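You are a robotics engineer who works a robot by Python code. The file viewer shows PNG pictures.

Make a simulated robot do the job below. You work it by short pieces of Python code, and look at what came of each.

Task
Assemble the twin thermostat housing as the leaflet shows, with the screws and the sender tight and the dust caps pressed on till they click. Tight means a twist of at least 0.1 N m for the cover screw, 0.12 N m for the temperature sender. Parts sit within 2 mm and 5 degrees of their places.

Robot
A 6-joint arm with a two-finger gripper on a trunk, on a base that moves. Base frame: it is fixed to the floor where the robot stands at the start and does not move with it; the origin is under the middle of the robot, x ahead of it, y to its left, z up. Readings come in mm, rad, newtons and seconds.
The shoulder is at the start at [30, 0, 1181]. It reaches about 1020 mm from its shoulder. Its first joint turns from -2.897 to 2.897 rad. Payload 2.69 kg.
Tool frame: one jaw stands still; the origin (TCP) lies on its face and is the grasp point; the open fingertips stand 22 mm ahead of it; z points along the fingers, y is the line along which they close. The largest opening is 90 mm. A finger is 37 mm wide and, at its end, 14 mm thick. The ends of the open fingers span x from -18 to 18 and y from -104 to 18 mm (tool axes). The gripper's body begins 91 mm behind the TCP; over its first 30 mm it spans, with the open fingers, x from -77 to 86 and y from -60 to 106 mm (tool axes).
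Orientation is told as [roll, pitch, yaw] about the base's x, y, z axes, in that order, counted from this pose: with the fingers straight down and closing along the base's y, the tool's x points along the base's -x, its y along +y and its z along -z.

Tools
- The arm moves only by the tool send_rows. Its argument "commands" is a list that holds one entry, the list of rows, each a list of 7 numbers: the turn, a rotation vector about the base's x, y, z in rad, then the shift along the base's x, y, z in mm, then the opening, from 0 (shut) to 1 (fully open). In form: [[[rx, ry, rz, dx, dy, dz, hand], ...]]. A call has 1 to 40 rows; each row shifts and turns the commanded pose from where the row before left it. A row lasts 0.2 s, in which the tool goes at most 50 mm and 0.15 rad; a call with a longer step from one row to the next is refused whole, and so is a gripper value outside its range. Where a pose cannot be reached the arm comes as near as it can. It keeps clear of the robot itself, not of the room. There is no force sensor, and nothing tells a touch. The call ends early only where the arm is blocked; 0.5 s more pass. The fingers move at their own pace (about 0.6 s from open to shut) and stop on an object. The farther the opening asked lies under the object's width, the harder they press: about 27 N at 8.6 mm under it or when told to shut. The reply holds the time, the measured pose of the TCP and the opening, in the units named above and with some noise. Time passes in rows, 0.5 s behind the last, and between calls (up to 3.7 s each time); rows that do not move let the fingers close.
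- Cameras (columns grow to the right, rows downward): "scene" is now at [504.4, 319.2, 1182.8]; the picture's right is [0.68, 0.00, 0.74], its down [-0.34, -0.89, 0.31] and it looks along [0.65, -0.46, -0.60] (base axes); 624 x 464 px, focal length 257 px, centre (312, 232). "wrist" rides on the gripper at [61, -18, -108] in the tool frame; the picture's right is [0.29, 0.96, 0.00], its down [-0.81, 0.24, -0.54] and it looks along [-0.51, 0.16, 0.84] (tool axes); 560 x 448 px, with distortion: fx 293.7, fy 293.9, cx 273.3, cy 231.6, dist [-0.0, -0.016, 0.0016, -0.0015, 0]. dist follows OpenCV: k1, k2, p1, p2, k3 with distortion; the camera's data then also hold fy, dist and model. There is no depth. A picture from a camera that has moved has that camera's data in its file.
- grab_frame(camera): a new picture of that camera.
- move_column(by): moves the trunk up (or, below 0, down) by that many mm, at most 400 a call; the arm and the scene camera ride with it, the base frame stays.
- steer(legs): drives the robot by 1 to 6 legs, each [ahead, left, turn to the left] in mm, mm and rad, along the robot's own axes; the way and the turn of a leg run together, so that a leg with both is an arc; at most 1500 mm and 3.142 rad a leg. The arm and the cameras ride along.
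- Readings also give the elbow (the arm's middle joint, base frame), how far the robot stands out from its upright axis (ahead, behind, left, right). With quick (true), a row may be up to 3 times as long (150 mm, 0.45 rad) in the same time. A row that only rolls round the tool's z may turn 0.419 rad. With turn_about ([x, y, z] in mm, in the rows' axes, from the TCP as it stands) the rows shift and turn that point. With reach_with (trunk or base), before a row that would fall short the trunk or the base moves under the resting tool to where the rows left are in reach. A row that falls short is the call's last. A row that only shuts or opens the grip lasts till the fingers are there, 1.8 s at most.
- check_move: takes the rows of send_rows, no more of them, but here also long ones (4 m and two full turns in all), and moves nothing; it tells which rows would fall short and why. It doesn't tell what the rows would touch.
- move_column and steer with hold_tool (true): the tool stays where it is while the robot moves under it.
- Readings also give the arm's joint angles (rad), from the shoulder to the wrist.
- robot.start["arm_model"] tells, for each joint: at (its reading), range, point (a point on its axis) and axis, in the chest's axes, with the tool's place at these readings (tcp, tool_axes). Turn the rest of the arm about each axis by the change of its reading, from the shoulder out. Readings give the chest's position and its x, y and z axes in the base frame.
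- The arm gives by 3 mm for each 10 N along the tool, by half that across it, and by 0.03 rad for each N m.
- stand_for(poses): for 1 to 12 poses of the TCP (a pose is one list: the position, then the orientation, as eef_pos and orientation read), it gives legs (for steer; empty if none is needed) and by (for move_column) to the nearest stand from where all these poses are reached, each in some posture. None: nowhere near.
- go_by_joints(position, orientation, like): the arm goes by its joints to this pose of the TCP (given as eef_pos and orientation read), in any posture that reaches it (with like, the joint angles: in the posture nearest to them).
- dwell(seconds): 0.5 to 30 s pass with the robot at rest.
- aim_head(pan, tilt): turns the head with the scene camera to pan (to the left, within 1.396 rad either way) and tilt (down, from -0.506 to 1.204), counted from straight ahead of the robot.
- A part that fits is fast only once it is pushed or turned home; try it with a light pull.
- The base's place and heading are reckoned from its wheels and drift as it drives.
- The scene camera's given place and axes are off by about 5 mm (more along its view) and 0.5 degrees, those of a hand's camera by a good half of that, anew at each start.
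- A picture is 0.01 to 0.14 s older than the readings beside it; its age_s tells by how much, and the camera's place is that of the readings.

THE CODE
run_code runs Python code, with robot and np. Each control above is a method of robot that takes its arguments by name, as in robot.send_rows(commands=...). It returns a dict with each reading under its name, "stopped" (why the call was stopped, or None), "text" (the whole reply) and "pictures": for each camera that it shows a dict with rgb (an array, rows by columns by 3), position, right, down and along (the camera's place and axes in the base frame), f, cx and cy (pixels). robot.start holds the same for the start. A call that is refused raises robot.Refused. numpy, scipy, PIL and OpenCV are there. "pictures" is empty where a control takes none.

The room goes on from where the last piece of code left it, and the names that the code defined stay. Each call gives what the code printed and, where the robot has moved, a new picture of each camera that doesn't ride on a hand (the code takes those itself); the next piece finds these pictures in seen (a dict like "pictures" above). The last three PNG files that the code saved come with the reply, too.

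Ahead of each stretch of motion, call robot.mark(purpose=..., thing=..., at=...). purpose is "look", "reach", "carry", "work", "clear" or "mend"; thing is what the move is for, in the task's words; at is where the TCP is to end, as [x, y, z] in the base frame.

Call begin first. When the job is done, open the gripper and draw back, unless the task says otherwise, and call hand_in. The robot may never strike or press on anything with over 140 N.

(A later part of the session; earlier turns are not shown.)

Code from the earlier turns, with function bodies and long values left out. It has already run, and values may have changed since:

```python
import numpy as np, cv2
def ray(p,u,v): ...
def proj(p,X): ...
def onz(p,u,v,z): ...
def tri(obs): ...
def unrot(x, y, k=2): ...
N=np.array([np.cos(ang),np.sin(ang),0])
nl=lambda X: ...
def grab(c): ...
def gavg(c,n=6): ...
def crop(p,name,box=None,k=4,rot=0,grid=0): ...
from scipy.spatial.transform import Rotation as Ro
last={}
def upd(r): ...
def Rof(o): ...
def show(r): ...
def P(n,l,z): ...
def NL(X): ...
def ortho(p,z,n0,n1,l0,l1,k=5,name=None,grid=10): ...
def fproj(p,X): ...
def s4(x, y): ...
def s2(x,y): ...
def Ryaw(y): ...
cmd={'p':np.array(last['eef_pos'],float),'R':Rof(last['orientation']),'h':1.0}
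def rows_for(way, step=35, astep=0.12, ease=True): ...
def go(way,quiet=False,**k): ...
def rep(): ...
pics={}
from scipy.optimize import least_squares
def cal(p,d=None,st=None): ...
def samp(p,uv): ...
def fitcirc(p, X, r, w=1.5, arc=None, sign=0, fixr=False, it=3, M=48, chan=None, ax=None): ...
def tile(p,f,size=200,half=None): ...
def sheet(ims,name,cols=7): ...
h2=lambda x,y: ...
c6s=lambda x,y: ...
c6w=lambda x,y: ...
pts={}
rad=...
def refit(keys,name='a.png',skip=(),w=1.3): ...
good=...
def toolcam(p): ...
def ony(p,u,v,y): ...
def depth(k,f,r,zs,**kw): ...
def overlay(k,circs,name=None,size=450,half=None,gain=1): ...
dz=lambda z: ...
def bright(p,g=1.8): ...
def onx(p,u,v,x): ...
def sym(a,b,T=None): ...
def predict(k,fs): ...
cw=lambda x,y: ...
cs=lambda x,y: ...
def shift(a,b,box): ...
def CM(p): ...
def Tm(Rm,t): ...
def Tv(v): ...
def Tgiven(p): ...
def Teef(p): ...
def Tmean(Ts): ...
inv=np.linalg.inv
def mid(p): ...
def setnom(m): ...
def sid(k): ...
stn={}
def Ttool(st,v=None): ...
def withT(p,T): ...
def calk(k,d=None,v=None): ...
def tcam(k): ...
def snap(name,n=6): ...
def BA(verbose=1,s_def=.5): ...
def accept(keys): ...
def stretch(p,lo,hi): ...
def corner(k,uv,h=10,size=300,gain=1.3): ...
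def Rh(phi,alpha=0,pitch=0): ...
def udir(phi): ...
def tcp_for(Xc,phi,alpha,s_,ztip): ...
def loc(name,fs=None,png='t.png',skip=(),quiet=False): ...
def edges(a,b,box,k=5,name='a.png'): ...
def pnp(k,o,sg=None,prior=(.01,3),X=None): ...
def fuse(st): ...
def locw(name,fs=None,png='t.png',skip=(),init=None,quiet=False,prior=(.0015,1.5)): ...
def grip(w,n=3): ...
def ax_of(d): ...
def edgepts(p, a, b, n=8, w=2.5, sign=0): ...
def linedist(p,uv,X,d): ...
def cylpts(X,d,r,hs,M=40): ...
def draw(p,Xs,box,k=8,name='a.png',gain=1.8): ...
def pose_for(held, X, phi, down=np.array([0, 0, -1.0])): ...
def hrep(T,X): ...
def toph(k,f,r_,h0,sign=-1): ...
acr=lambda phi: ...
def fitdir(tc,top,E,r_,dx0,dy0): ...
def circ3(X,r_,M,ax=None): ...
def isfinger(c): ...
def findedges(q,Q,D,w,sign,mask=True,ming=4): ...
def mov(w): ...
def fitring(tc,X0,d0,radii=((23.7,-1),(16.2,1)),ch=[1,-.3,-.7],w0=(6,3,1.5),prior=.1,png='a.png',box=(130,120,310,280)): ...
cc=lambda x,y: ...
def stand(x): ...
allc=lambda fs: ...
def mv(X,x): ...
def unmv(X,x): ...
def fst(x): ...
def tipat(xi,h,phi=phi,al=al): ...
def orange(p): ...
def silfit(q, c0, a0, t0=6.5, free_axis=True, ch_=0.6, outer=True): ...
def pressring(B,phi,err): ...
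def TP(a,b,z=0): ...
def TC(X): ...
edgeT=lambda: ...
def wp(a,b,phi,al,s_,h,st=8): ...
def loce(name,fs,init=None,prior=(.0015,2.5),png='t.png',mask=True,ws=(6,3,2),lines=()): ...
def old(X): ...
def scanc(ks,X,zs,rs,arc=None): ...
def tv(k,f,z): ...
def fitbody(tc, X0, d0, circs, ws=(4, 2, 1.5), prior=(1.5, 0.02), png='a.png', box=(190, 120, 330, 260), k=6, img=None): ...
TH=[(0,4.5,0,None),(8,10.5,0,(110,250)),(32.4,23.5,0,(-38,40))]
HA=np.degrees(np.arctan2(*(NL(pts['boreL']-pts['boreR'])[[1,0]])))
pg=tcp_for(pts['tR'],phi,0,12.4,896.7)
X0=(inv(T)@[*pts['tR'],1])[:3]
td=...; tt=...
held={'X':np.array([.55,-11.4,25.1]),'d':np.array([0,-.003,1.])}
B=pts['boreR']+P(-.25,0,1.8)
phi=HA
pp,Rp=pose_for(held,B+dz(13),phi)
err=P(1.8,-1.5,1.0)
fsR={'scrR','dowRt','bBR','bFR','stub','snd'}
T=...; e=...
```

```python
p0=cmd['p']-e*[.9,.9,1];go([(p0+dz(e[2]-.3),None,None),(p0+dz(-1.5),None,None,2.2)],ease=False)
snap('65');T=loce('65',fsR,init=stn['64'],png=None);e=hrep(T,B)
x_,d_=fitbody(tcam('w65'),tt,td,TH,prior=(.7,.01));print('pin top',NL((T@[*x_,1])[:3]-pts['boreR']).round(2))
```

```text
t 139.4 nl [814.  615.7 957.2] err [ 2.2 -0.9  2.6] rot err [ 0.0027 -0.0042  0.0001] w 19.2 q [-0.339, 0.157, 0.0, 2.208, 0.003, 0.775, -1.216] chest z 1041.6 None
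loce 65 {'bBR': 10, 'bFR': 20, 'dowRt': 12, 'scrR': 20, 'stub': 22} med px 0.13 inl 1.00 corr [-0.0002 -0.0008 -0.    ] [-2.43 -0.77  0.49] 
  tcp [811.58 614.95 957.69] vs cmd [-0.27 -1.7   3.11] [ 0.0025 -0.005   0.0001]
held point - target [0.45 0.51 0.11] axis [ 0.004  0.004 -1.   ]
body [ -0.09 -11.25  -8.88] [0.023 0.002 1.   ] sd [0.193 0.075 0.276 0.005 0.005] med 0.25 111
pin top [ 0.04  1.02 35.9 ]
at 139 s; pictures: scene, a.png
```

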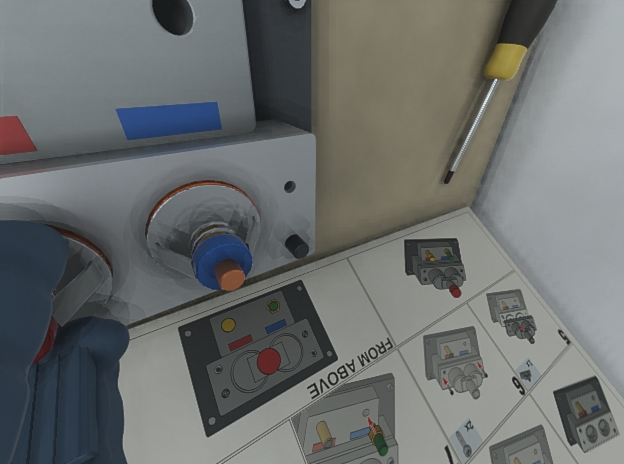

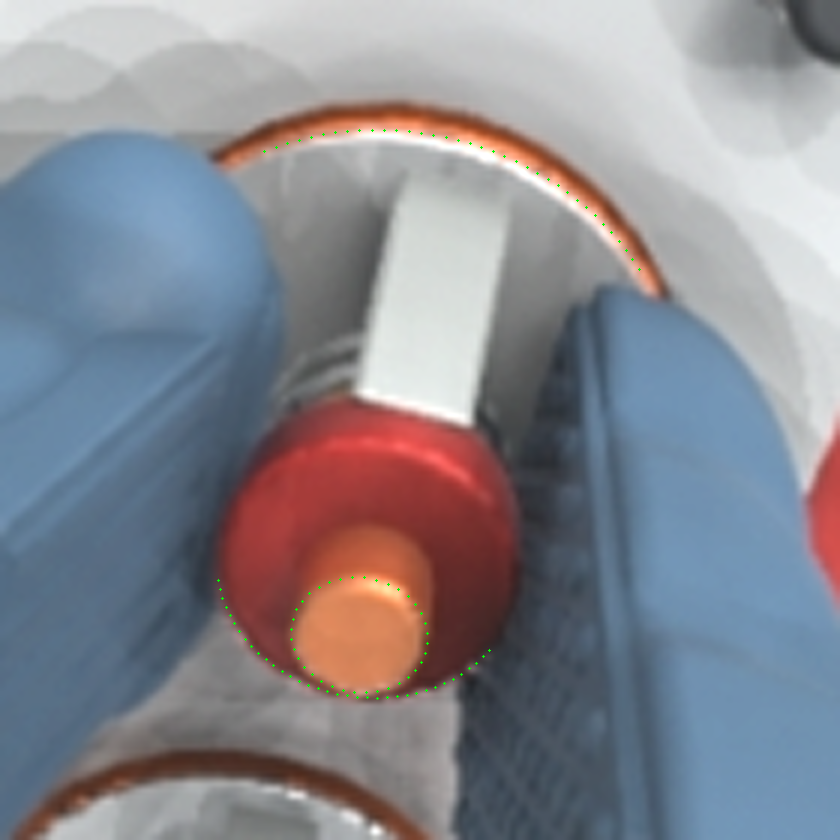

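```python
robot.mark(purpose='work',thing='red thermostat',at=list(T[:3,3]))
go([(cmd['p']-dz(1.6),None,None,1.6),(cmd['p']+dz(1.3),None,None,3)],ease=False,quiet=True)
robot.mark(purpose='clear',thing='red thermostat',at=list(T[:3,3]+dz(45)))
grip(42,1)
go([(cmd['p']-1.5*udir(phi)+dz(2),None,None,3),(cmd['p']-2.5*udir(phi)+dz(46),None,None,15)],ease=False)
snap('66');T=loce('66',fsR,init=stn['65'],png=None);q=calk('w66')
draw(q,[np.vstack([circ3(pts[b]+dz(h),r_,40)[0] for b in('boreL','boreR') for h,r_ in[(35.7,4.5),(27.7,10.5),(3.3,23.5)]])],(160,100,330,330),5,'a.png',1.1)
q=calk('s8');Xc=pts['cvtop']
print(scanc(['s6','s8','w6'],old(Xc)+2*P(3.51,1.29,0),[965,965.5,966],np.arange(14,16.1,.25)))
for k,a,b in [('plate FL',c6s(1122,440),c6w(552,1308)),('plate FR',c6s(1045,628),c6w(332,1272))]:
    X,e_=tri([(calk('s6'),*a),(calk('w6'),*b)]);print(k,NL(X).round(1),e_)
sheet([overlay('s8',[(Xc,15),(Xc-dz(28),15),(Xc-dz(32),15)],size=600,gain=1.4),overlay('w6',[(Xc,15),(Xc-dz(28),15),(Xc-dz(32),15)],size=600,gain=1.4)],'b.png',2)
```

```text
t 140.9 nl [812.8 614.2 956.6] err [ 1.  -2.5  0.7] rot err [ 0.0041 -0.0004  0.0021] w 42.4 q [-0.337, 0.159, 0.0, 2.208, 0.005, 0.775, -1.218] chest z 1041.5 None
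t 142.3 nl [ 810.6  614.3 1003.3] err [ 1.2 -2.5  1.4] rot err [ 0.0041 -0.0004  0.0021] w 42.4 q [-0.337, 0.08, 0.0, 2.154, 0.005, 0.906, -1.216] chest z 1041.4 None
loce 66 {'bBR': 17, 'bFR': 20, 'dowRt': 13, 'scrR': 20, 'stub': 22} med px 0.08 inl 0.99 corr [-0.0004 -0.0009 -0.0013] [-1.11 -0.29  0.44] 
  tcp [ 809.47  613.99 1003.74] vs cmd [ 0.13 -2.74  1.86] [ 0.0037 -0.0014  0.0009]
[(np.float32(15.3), 965, np.float64(15.25)), (np.float32(15.5), 965.5, np.float64(16.0)), (np.float32(15.9), 965, np.float64(15.75))]
plate FL [1119.3  389.5  926.2] [array([0.4, 0.2]), array([ 0.1, -0.3])]
plate FR [1115.4  332.4  929.2] [array([0.6, 0.3]), array([ 0.3, -0.5])]
at 142 s; pictures: scene, a.png, b.png
```

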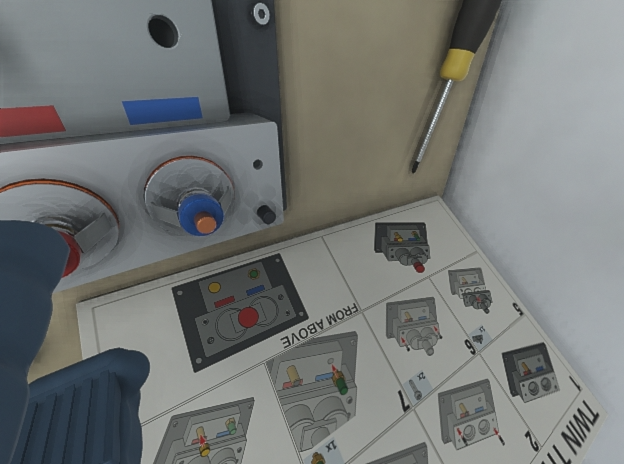

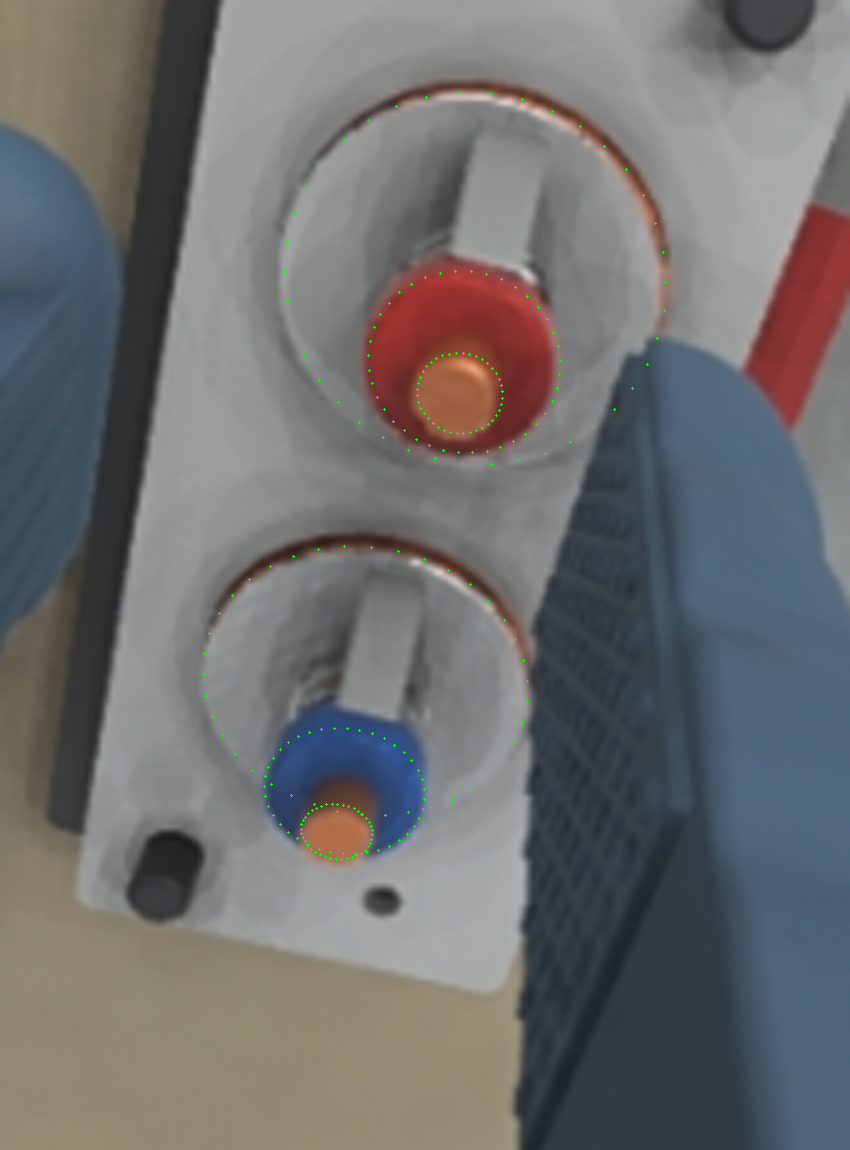

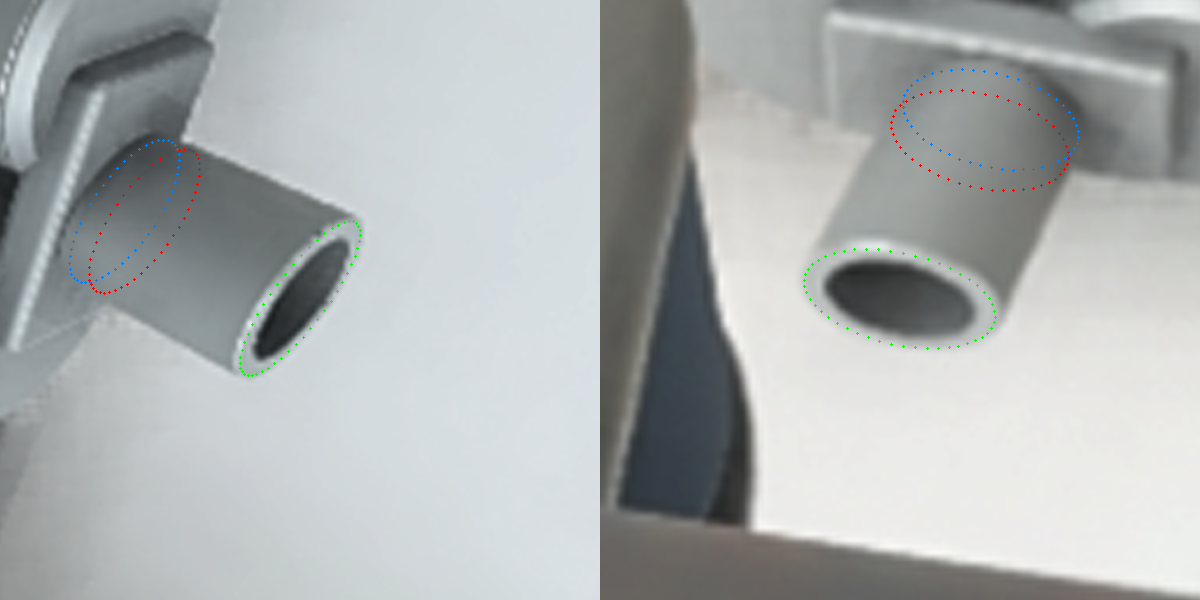

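```python
q=calk('s60')
for uv in [(452,0),(362,245),(268,415),(462,8)]: print(uv,NL(onz(q,*uv,882.6)).round())
q=calk('s6')
for uv in [(624,125),(480,420)]: print(uv,NL(onz(q,*uv,882.6)).round())
phi=89.4;pg=tcp_for(pts['cvtop'],phi,0,18.3,936)
rows,_,_,_=rows_for([(P(900,500,1040),None,None),(pg+dz(60),Rh(phi,0),None),(pg,None,None)])
print(robot.check_move(commands=[rows])['text'])
```

```text
(452, 0) [1224.  548.  883.]
(362, 245) [1235.  353.  883.]
(268, 415) [1190.  100.  883.]
(462, 8) [1237.  549.  883.]
(624, 125) [1219.  536.  883.]
(480, 420) [1195.   85.  883.]
every row is in reach
at 142 s; pictures: scene
```

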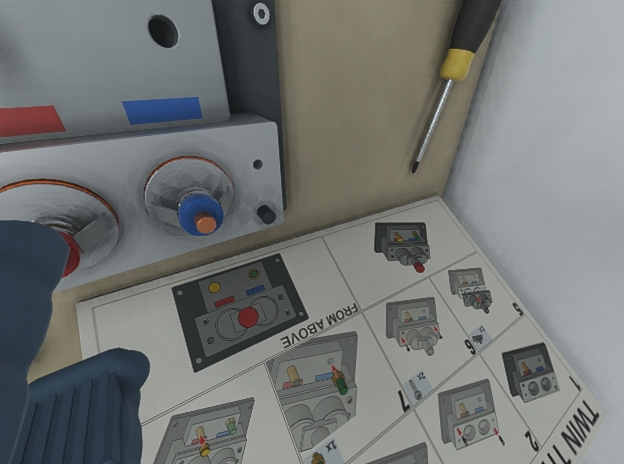

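```python
print(last['stands out'],NL(last['eef_pos'])[0]-410)
robot.mark(purpose='reach',thing='cover',at=list(pg))
err=P(.5,-1.5,.5)
go([(P(890,490,1012),None,None),(pg+dz(55)+P(-50,25,0),Rh(phi,0),None),(pg+dz(42)-udir(phi)*2-err,None,None,18)])
print(last['stands out'])
pts['cvsR']=2*np.r_[(pts['cvdL']+pts['cvdR'])[:2]/2,pts['cvdL'][2]]-pts['cvsL'];rad['cvsR']=(3.2,1);good|={'cvsR'}
fsC={'cvdL','cvdR','cvsL','cvsR','cvtop'}
snap('67');T=loce('67',fsC,init=[0,0,0,*P(-2,-1,0)],ws=(8,3,2))
```

```text
[462.0, 270.0, 270.0, 270.0] 400.58545557933587
t 146.6 nl [1113.9  358.   999.9] err [ 0.9 -4.3  0.4] rot err [ 0.0025 -0.0051 -0.0005] w 42.4 q [0.178, 0.77, 0.0, 1.075, 0.005, 1.29, -1.749] chest z 1041.2 None
[768.0, 270.0, 270.0, 270.0]
loce 67 {'cvdL': 19, 'cvdR': 20, 'cvsR': 20, 'cvtop': 47} med px 0.24 inl 0.89 corr [-0.001   0.0017 -0.0007] [-0.28  1.15  0.23] 
  tcp [1113.64  359.19 1000.13] vs cmd [ 0.62 -3.2   0.63] [ 0.0015 -0.0034 -0.0013]
at 147 s; pictures: scene, t.png
```

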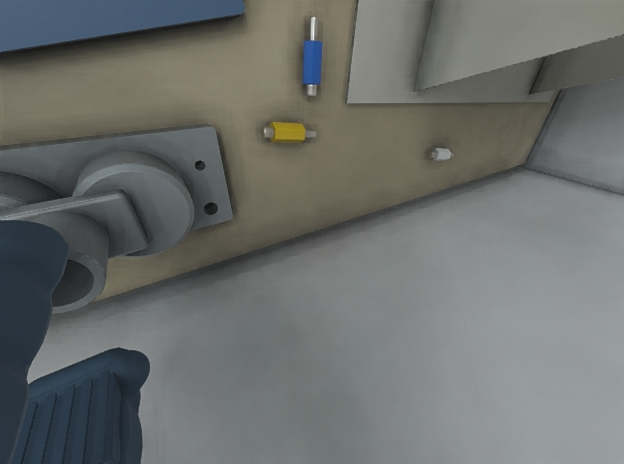

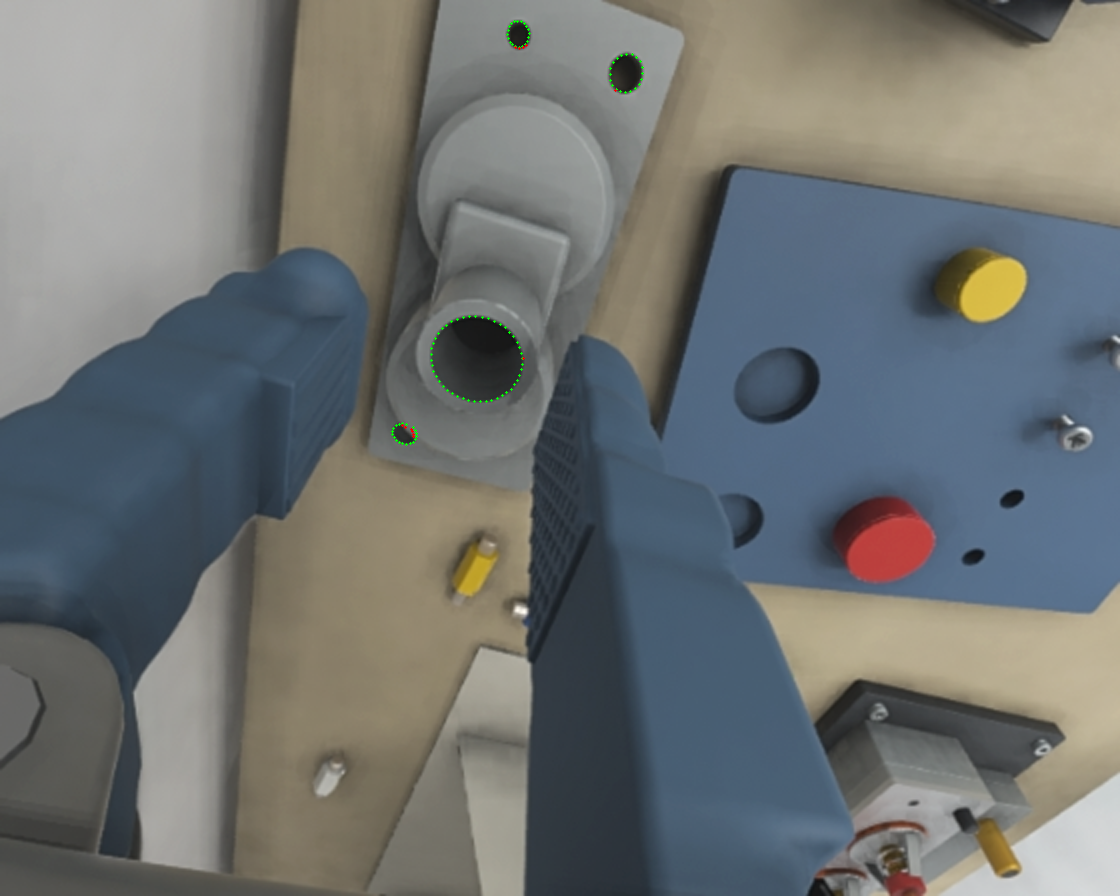

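```python
err=T[:3,3]-cmd['p']+P(.3,0,.5)
go([(pg+dz(8)-udir(phi)*1.2-err,None,None,10),(pg-err,None,38/90,4)],ease=False)
snap('68');T=loce('68',fsC,init=stn['67'])
X0=(inv(T)@[*pts['cvtop'],1])[:3];print('spigot top in tool',X0.round(2))
```

```text
t 148.3 nl [1117.6  362.4  956.4] err [ 3.  -1.6 -0.5] rot err [ 0.0041 -0.0004 -0.0015] w 38.4 q [0.173, 0.806, 0.0, 1.124, 0.005, 1.208, -1.744] chest z 1041.1 None
loce 68 {'cvdL': 8, 'cvdR': 20, 'cvsR': 10, 'cvtop': 44} med px 0.34 inl 0.88 corr [-0.002   0.0003 -0.0002] [-1.61 -0.35  0.32] 
  tcp [1116.02  362.08  956.72] vs cmd [ 1.43 -1.98 -0.16] [ 0.0021 -0.0001 -0.0017]
spigot top in tool [  1.17 -17.8   -9.05]
at 148 s; pictures: scene, t.png
```

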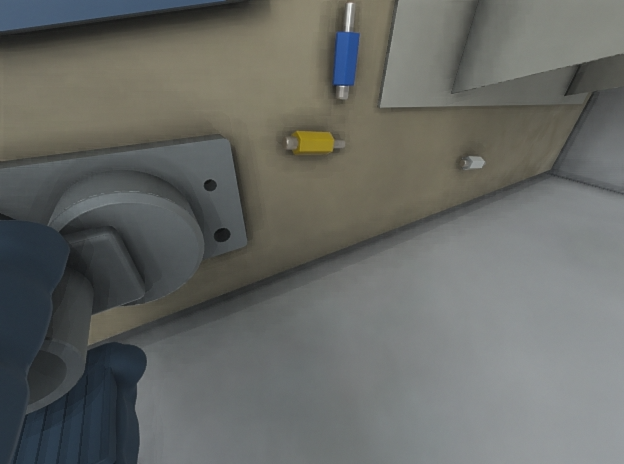

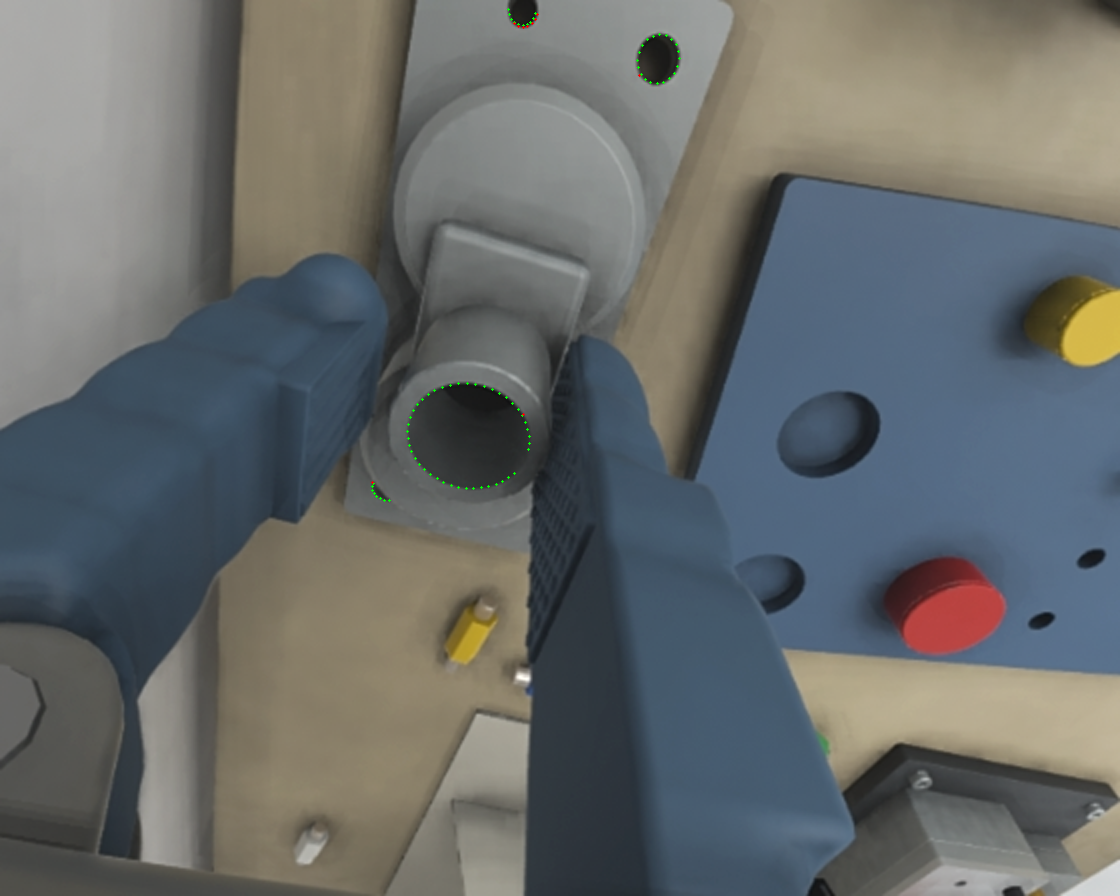

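```python
import inspect
print({k:np.round(NL(v),1).tolist() for k,v in pts.items()})
print(rad)
print(cmd)
```

```text
{'bBL': [861.9, 742.6, 895.6], 'bBR': [855.7, 544.5, 895.6], 'bFL': [736.7, 746.4, 895.6], 'boreL': [824.7, 675.6, 930.7], 'boreR': [822.8, 613.6, 930.7], 'cvdL': [1156.6, 433.8, 892.5], 'cvdR': [1110.8, 287.9, 892.5], 'cvsL': [1122.4, 434.2, 892.5], 'cvtop': [1133.8, 360.7, 965.8], 'd1': [878.9, 422.9, 908.6], 'd2': [884.6, 388.7, 908.6], 'dowL': [848.0, 716.9, 930.7], 'dowR': [799.5, 572.3, 930.7], 'red': [939.3, 422.8, 909.1], 'ring1': [842.7, 379.9, 899.9], 'ring2': [951.7, 361.8, 899.9], 's1': [894.4, 350.0, 910.1], 's2': [900.1, 315.3, 910.1], 'scrR': [833.5, 571.2, 930.7], 'snd': [746.9, 687.0, 914.8], 'sndtop': [852.1, 308.8, 928.2], 'stub': [744.3, 607.1, 944.8], 'tB': [1007.1, 439.2, 927.2], 'tR': [1018.7, 369.7, 927.2], 'yel': [972.5, 311.6, 909.1], 'bFR': [730.6, 548.5, 895.6], 'scrL': [814.1, 717.9, 930.8], 'dowRt': [799.5, 572.3, 941.7], 'dowLt': [848.0, 716.9, 941.7], 'h1': [882.4, 424.2, 892.6], 'h2': [888.2, 390.0, 892.6], 'ringL': [824.7, 675.6, 932.6], 'ringR': [822.8, 613.6, 932.6], 'fB': [1007.1, 439.2, 894.8], 'cB': [1007.1, 439.2, 919.2], 'fR': [1018.7, 369.7, 894.8], 'cR': [1018.7, 369.7, 919.2], 'pB': [1007.1, 439.2, 893.0], 'tL': [824.7, 675.6, 966.2], 'cvsR': [1145.0, 287.5, 892.5]}
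{'dowR': (5, 1), 'dowL': (5, 1), 'scrR': (3.1, 1), 'scrL': (3.1, 1), 'snd': (6.2, 1), 'stub': (5.5, 1), 'bFR': (5, -1), 'bFL': (5, -1), 'bBR': (5, -1), 'bBL': (5, -1), 'boreR': (24, 1), 'boreL': (24, 1), 'd1': (3.6, -1), 'd2': (3.6, -1), 's1': (4.6, -1), 's2': (4.6, -1), 'red': (18.9, 0), 'yel': (10.8, 0), 'ring1': (23.7, -1), 'ring2': (23.7, -1), 'sndtop': (7.6, 0), 'tB': (4.5, 0), 'tR': (4.5, 0), 'cvtop': (11.75, 1), 'cvdL': (5, 1), 'cvdR': (5, 1), 'cvsL': (3.2, 1), 'cvsR': (3.2, 1), 'dowRt': (3.6, -1), 'dowLt': (3.6, -1), 'h1': (5.33, 1), 'h2': (5.33, 1), 'ringL': (23.7, 0), 'ringR': (23.7, 0), 'fB': (23.5, -1), 'cB': (10.5, 0), 'fR': (23.5, -1), 'cR': (10.5, 0), 'pB': (16.6, 0), 'tL': (4.5, 0)}
{'p': array([1172.53035873,   -4.79438752,  956.87269593]), 'R': array([[-0.32429913, -0.94595458,  0.        ],
       [-0.94595458,  0.32429913,  0.        ],
       [ 0.        ,  0.        , -1.        ]]), 'h': 0.4222222222222222}
at 148 s; pictures: none, as the robot has not moved
```

```python
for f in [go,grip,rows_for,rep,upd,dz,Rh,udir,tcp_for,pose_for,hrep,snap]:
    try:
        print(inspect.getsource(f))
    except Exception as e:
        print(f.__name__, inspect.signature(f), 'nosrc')
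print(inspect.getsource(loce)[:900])
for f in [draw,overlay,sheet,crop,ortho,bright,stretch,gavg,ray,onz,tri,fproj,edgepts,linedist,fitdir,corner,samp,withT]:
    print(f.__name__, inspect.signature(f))
from PIL import Image
Image.fromarray(pics['w68']['rgb'].astype(np.uint8)).resize((1120,896),Image.LANCZOS).save('a.png')
```

```text
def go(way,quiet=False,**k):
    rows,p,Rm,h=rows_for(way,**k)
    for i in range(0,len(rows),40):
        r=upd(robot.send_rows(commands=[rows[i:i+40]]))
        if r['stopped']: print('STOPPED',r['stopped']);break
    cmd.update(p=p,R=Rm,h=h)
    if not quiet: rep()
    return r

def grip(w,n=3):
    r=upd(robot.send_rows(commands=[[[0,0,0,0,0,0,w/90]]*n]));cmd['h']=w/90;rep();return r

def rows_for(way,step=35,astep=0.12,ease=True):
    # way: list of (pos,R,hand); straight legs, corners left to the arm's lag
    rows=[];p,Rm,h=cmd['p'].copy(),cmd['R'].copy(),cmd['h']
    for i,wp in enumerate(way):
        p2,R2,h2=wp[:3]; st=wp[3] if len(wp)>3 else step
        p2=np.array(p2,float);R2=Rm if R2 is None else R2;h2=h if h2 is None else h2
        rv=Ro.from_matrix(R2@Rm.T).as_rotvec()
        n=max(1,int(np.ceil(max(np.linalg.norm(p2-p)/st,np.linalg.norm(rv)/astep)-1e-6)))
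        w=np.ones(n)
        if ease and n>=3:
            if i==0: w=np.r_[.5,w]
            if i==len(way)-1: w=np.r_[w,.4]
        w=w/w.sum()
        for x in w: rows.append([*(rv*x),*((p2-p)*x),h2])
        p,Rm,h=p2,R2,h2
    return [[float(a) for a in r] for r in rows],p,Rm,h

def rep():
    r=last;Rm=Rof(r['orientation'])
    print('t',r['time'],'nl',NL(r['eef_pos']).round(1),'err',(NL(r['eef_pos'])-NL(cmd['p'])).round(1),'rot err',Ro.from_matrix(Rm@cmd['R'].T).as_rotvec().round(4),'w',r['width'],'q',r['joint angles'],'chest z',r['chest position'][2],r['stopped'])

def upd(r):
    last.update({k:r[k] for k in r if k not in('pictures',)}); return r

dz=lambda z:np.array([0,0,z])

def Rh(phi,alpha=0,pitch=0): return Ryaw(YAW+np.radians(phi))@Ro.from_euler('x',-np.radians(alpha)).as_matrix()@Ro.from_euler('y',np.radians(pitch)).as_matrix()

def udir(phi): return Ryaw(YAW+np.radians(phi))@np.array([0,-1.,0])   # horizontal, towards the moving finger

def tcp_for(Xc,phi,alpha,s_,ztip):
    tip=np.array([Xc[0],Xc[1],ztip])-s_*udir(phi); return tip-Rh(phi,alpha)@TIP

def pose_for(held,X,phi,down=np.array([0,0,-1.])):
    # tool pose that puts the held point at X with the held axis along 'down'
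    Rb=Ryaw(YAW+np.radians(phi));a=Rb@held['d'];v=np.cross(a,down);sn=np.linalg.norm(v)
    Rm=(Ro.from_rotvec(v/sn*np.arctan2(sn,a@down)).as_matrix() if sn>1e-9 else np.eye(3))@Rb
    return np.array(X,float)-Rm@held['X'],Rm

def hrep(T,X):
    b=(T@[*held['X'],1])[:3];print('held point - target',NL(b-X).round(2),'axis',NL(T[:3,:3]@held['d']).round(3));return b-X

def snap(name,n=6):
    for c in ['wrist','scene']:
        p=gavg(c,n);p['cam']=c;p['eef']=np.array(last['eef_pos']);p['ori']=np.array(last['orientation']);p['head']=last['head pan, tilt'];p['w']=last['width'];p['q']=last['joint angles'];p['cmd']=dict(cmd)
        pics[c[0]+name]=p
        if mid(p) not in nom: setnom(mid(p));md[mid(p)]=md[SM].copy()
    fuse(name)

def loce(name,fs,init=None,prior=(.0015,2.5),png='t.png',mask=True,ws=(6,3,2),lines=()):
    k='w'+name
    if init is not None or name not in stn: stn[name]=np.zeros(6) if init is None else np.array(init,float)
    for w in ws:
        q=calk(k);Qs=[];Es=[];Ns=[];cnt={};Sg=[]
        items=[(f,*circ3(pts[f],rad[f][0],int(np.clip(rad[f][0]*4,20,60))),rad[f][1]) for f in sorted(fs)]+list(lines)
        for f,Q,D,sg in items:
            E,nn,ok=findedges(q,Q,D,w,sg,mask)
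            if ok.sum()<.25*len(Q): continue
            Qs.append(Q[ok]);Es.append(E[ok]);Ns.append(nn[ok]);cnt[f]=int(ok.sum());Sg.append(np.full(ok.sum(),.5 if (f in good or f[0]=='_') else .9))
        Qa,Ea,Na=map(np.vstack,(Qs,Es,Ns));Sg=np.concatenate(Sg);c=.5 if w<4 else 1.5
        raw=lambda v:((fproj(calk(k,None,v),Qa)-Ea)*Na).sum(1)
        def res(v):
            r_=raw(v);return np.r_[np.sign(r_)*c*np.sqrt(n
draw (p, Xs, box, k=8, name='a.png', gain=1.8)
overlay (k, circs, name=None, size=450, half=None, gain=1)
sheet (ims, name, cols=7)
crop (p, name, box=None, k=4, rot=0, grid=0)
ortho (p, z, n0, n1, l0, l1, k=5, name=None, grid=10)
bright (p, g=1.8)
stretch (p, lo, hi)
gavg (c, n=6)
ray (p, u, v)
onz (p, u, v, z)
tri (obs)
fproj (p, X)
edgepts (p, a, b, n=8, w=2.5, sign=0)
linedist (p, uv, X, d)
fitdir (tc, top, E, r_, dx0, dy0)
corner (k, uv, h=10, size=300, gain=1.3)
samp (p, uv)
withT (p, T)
at 148 s; pictures: a.png
```

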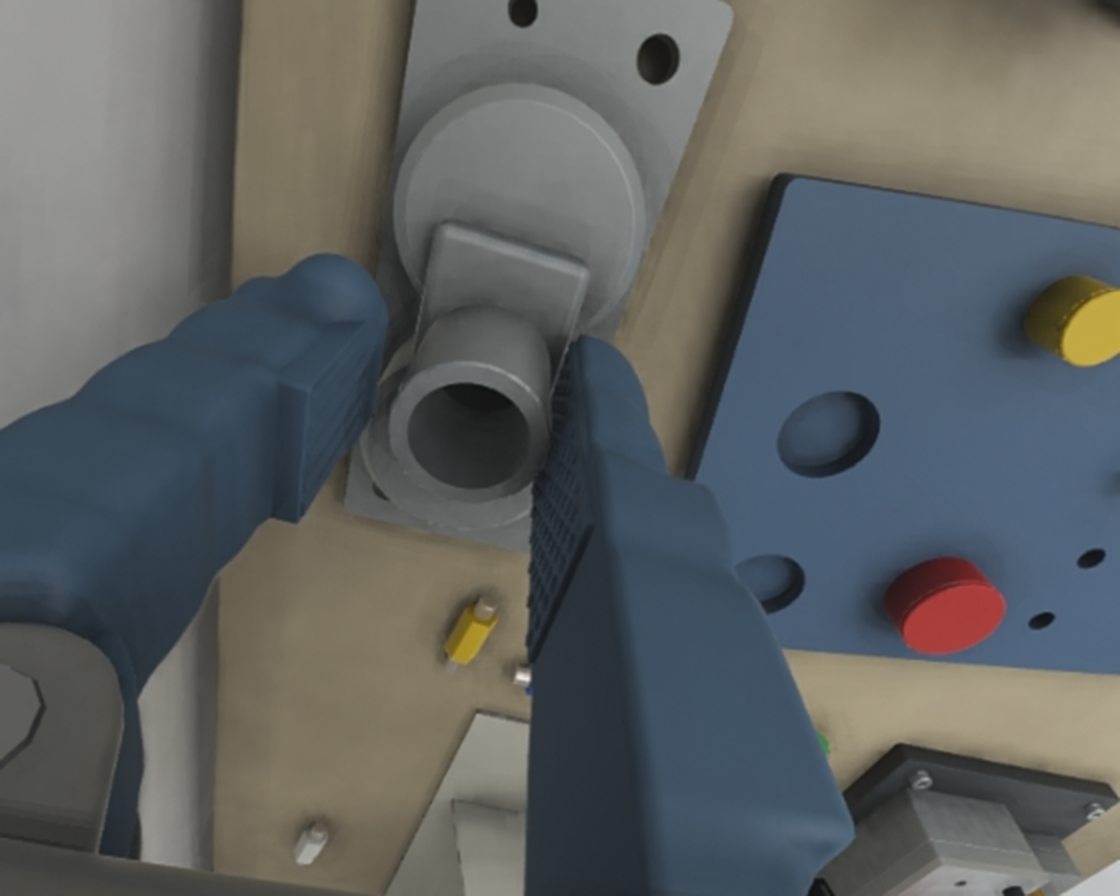

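```python
robot.mark(purpose='reach',thing='cover',at=[float(x) for x in cmd['p']])
grip(20,2)
snap('69')
Image.fromarray(pics['w69']['rgb'].astype(np.uint8)).resize((1120,896),Image.LANCZOS).save('a.png')
print(fsC)
T69=loce('69',fsC,init=stn['68'])
print((inv(T69)@[*pts['cvtop'],1])[:3])
```

```text
t 149.2 nl [1115.6  363.5  957.8] err [ 1.  -0.5  0.9] rot err [ 0.0041 -0.0004 -0.0015] w 31.6 q [0.173, 0.806, 0.0, 1.126, 0.005, 1.21, -1.744] chest z 1041.2 None
{'cvsL', 'cvtop', 'cvdR', 'cvdL', 'cvsR'}
loce 69 {'cvdL': 8, 'cvdR': 20, 'cvsR': 10, 'cvtop': 44} med px 0.32 inl 0.85 corr [-0.0018  0.0003 -0.0007] [ 0.93 -1.18 -0.25] 
  tcp [1116.5   362.37  957.55] vs cmd [ 1.91 -1.7   0.68] [ 0.0023 -0.0001 -0.0022]
[  1.45234157 -17.32635288  -8.21910205]
at 149 s; pictures: scene, a.png, t.png
```

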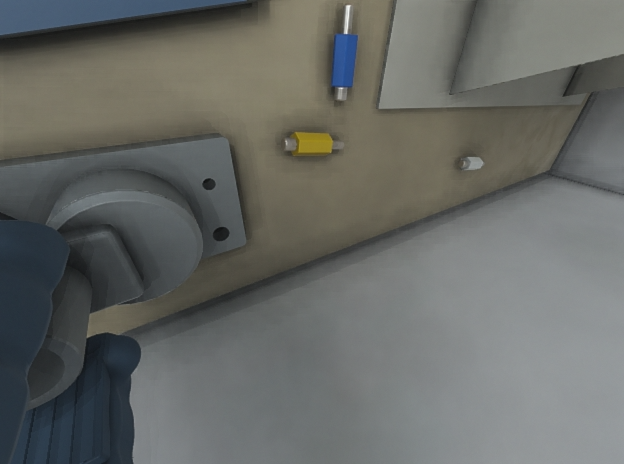

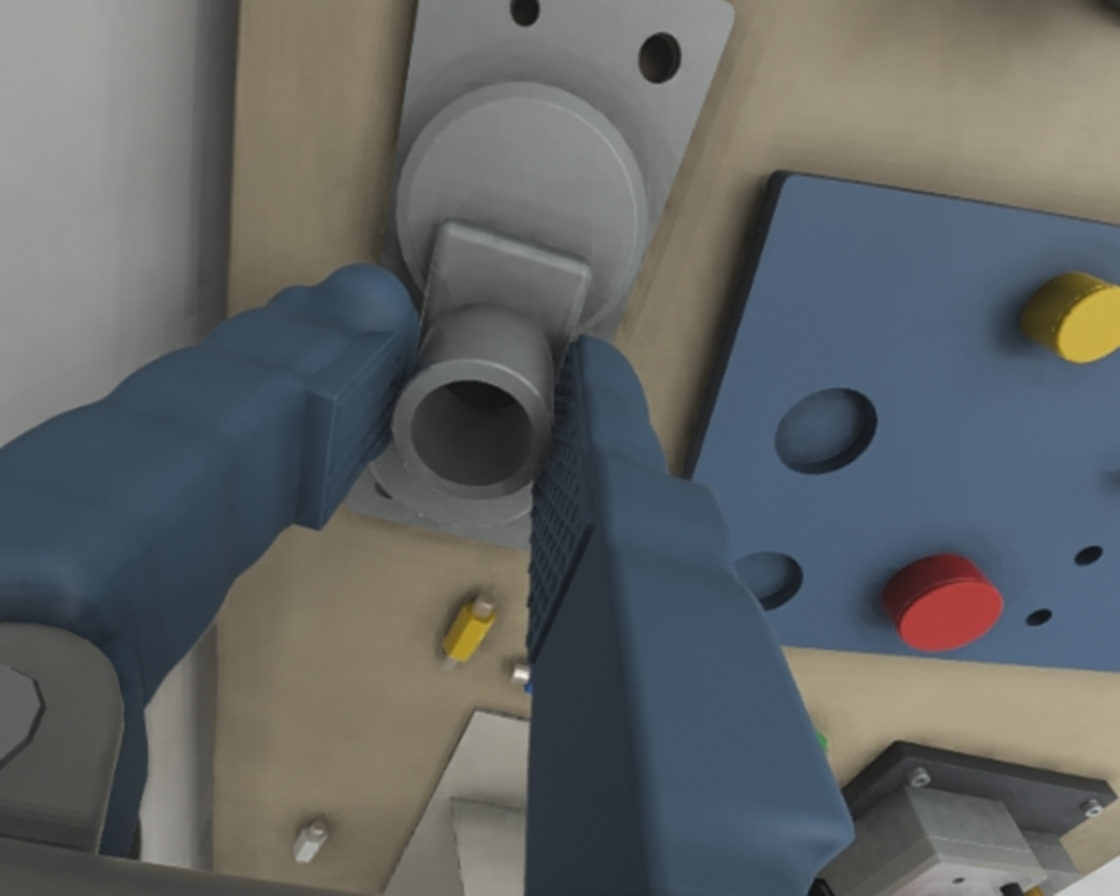

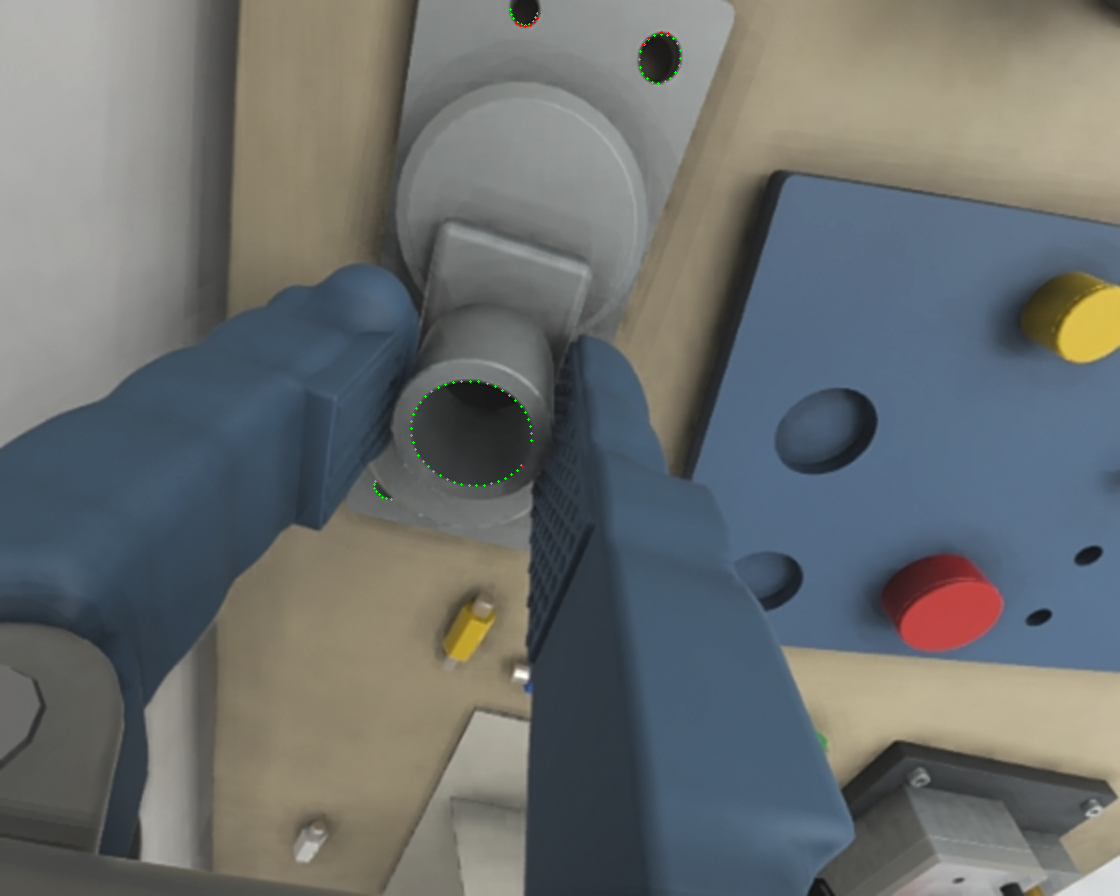

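```python
Mcov=inv(T69)   # cover's bench coordinates -> tool
cen=(pts['cvdL']+pts['cvdR'])/2
print(NL(cen),NL(pts['cvtop']),NL((pts['dowL']+pts['dowR'])/2))
tgt=P(806,645,1062)
robot.mark(purpose='carry',thing='cover',at=[float(x) for x in P(806,645,1005)])
p0=cmd['p'].copy()
go([(p0+dz(25),None,None,12),(P(1085,375,1040),None,None,28),(P(1000,420,1065),Rh(88.2),None,35)])
snap('70')
Image.fromarray(pics['w70']['rgb'].astype(np.uint8)).resize((1120,896),Image.LANCZOS).save('a.png')
```

```text
[1133.73924748  360.84313268  892.48979929] [1133.81085225  360.67471685  965.75828275] [823.757969   644.58658362 930.70301545]
t 151.9 nl [1001.7  420.3 1066.1] err [1.7 0.3 1.1] rot err [ 0.0013  0.0006 -0.0006] w 31.6 q [0.11, 0.407, 0.0, 1.515, 0.002, 1.216, -1.658] chest z 1041.1 None
at 152 s; pictures: scene, a.png
```

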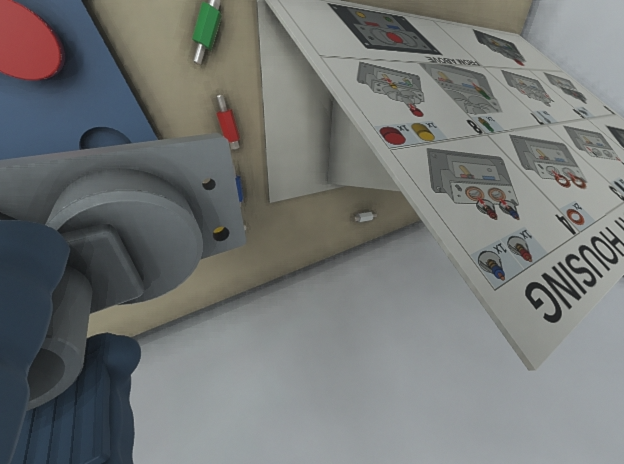

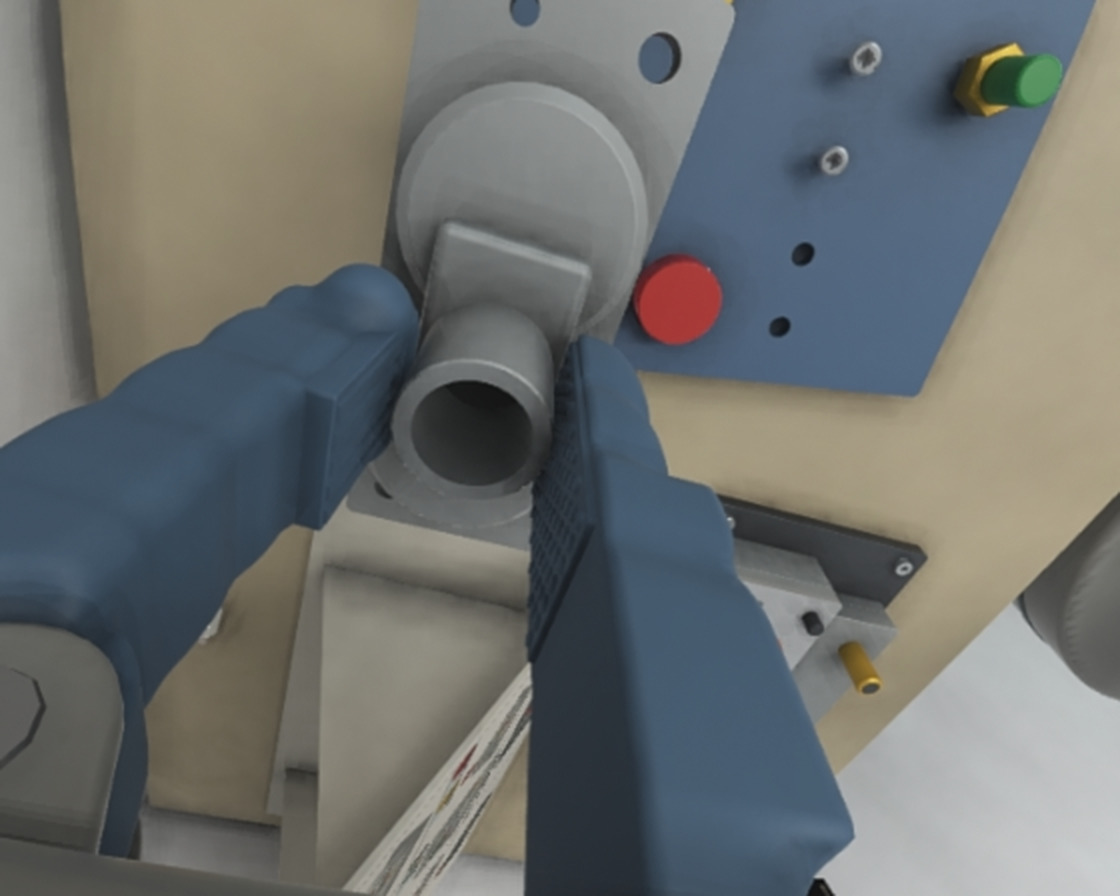

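```python
def rz(a):
    T=np.eye(4);T[:3,:3]=Ro.from_rotvec([0,0,a]).as_matrix();return T
vc=pts['cvdL']-pts['cvdR'];vh=pts['dowL']-pts['dowR']
da=np.arctan2(vh[1],vh[0])-np.arctan2(vc[1],vc[0]);print(np.degrees(da),np.linalg.norm(vc),np.linalg.norm(vh))
ZB=882.6
G=rz(da);hc=(pts['dowL']+pts['dowR'])/2
G[:3,3]=hc-G[:3,:3]@np.r_[cen[:2],ZB]     # bench place -> seated place
def covpose(h,M=None):
    T=G@inv(Mcov if M is None else M);T[2,3]+=h;return T
Tg=covpose(46);print(NL(Tg[:3,3]),Ro.from_matrix(Tg[:3,:3]@Rh(88.2).T).as_rotvec())
e=P(-.5,-2,1.5)-P(0,0,0)
go([(P(900,490,1065),None,None,40),(P(830,590,1062),None,None,35),(Tg[:3,3]-e,Tg[:3,:3],None,22)])
snap('71')
Image.fromarray(pics['w71']['rgb'].astype(np.uint8)).resize((1120,896),Image.LANCZOS).save('a.png')
```

```text
-1.1400833330860853 152.95987447094387 152.5839439424347
[ 806.55153714  646.4512646  1051.65690788] [ 0.00229566 -0.00013614 -0.00117998]
t 155.6 nl [ 808.2  645.9 1052.4] err [ 1.2 -2.5  2.2] rot err [-0.0029  0.0014  0.0006] w 31.6 q [-0.415, 0.04, 0.0, 2.058, 0.0, 1.042, -1.133] chest z 1040.8 None
at 156 s; pictures: scene, a.png
```

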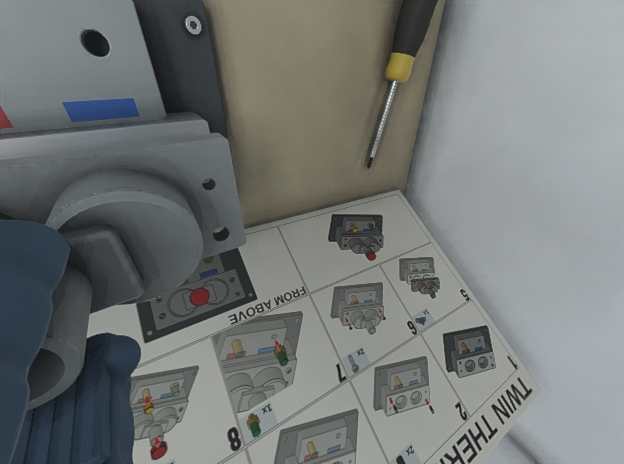

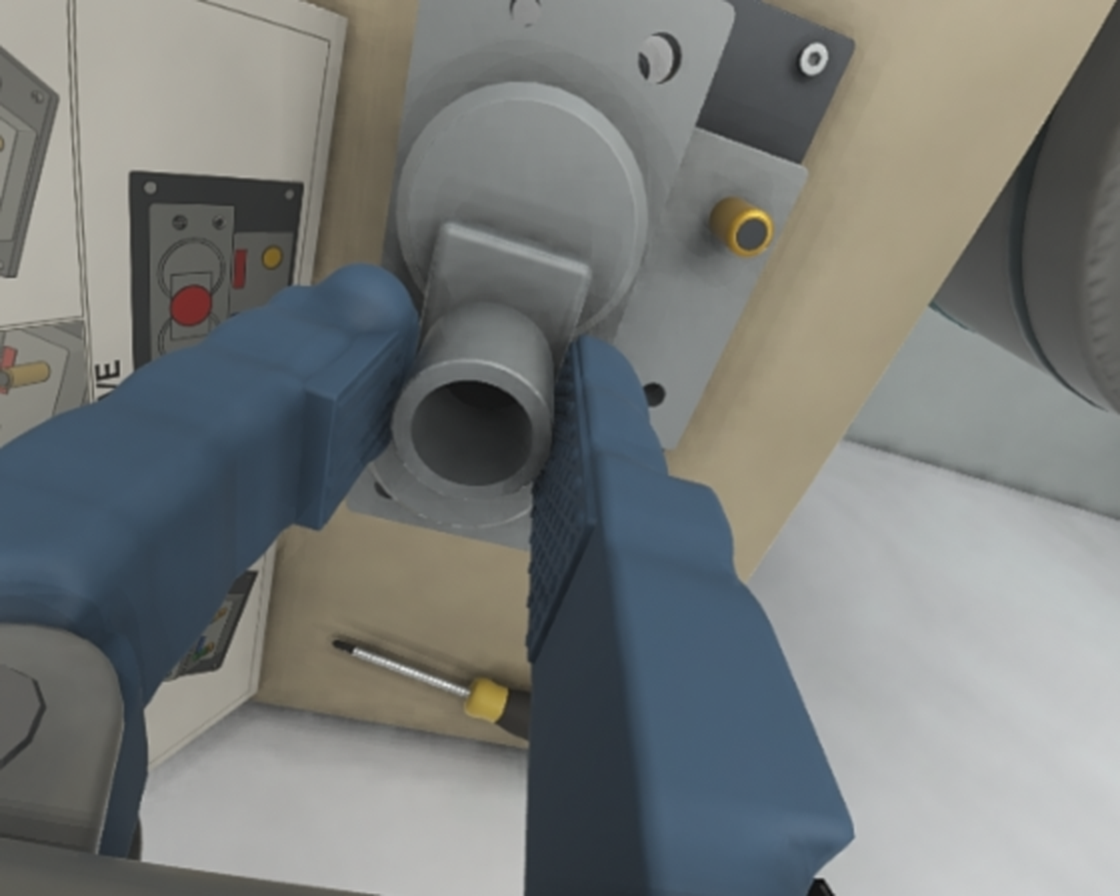

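```python
def fitcov(name,M0,png='a.png',prior=(.004,1.)):
    tc=tcam('w'+name);c0=(M0@[*pts['cvtop'],1])[:3]
    def mk(v):
        D=np.eye(4);D[:3,:3]=Ro.from_rotvec(v[:3]).as_matrix();D[:3,3]=c0-D[:3,:3]@c0+v[3:];return D@M0
    v=np.zeros(6)
    for w in (3,2,1.5):
        M=mk(v);Qs=[];Es=[];Ns=[]
        for f in ['cvdR','cvsR','cvtop','cvdL']:
            Q,D=circ3(pts[f],rad[f][0],40)
            E,nn,ok=findedges(tc,Q@M[:3,:3].T+M[:3,3],D@M[:3,:3].T,w,0,False,ming=3)
            if f=='cvdL': ok&=np.isin(np.arange(40),okL)
            Qs.append(Q[ok]);Es.append(E[ok]);Ns.append(nn[ok])
        Qa,Ea,Na=map(np.vstack,(Qs,Es,Ns))
        raw=lambda v:((fproj(tc,Qa@mk(v)[:3,:3].T+mk(v)[:3,3])-Ea)*Na).sum(1)
        def res(v):
            r_=raw(v);return np.r_[np.sign(r_)*.5*np.sqrt(np.log1p((r_/.5)**2))/.5,v[:3]/prior[0],v[3:]/prior[1]]
        v=least_squares(res,v,x_scale=np.r_[[.001]*3,[.3]*3]).x
    M=mk(v);print('cover in hand change',v[:3].round(4),v[3:].round(2),'med',np.median(np.abs(raw(v))).round(2))
    return M
q=calk('w69');Q,D=circ3(pts['cvdL'],5,40);E,nn,ok=findedges(q,Q,D,2,1,True);okL=np.where(ok)[0];print(okL)
M69=fitcov('69',Mcov);M70=fitcov('70',Mcov);M71=fitcov('71',Mcov)
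def covrep(T,M):
    W=T@M
    for a,b in(('cvdR','dowR'),('cvdL','dowL')):
        x=(W@[*pts[a][:2],ZB,1])[:3];print(a,NL(x-pts[b]).round(2))
T71=loce('71',{'stub','bFR','snd'},init=np.r_[0,0,0,P(-1.5,-1,0)-P(0,0,0)])
covrep(T71,M71)
```

```text
[ 0  1  2  3  4  5  6  7  8  9 10 11 12 38 39]
cover in hand change [-0.0015 -0.0013 -0.0013] [-0.03  0.    0.08] med 0.3
cover in hand change [-0.0015 -0.0013 -0.001 ] [-0.08 -0.    0.16] med 0.31
cover in hand change [0.0001 0.0005 0.0002] [ 0.19  0.04 -0.27] med 0.22
loce 71 {'bFR': 20, 'snd': 16, 'stub': 22} med px 0.09 inl 1.00 corr [-0.0004 -0.0001  0.0006] [-1.75 -0.26 -0.68] 
  tcp [ 806.47  645.67 1051.72] vs cmd [-0.59 -2.78  1.56] [-0.0033  0.0013  0.0012]
cvdR [-0.12 -1.46 46.64]
cvdL [-0.15 -1.05 46.04]
at 156 s; pictures: t.png
```

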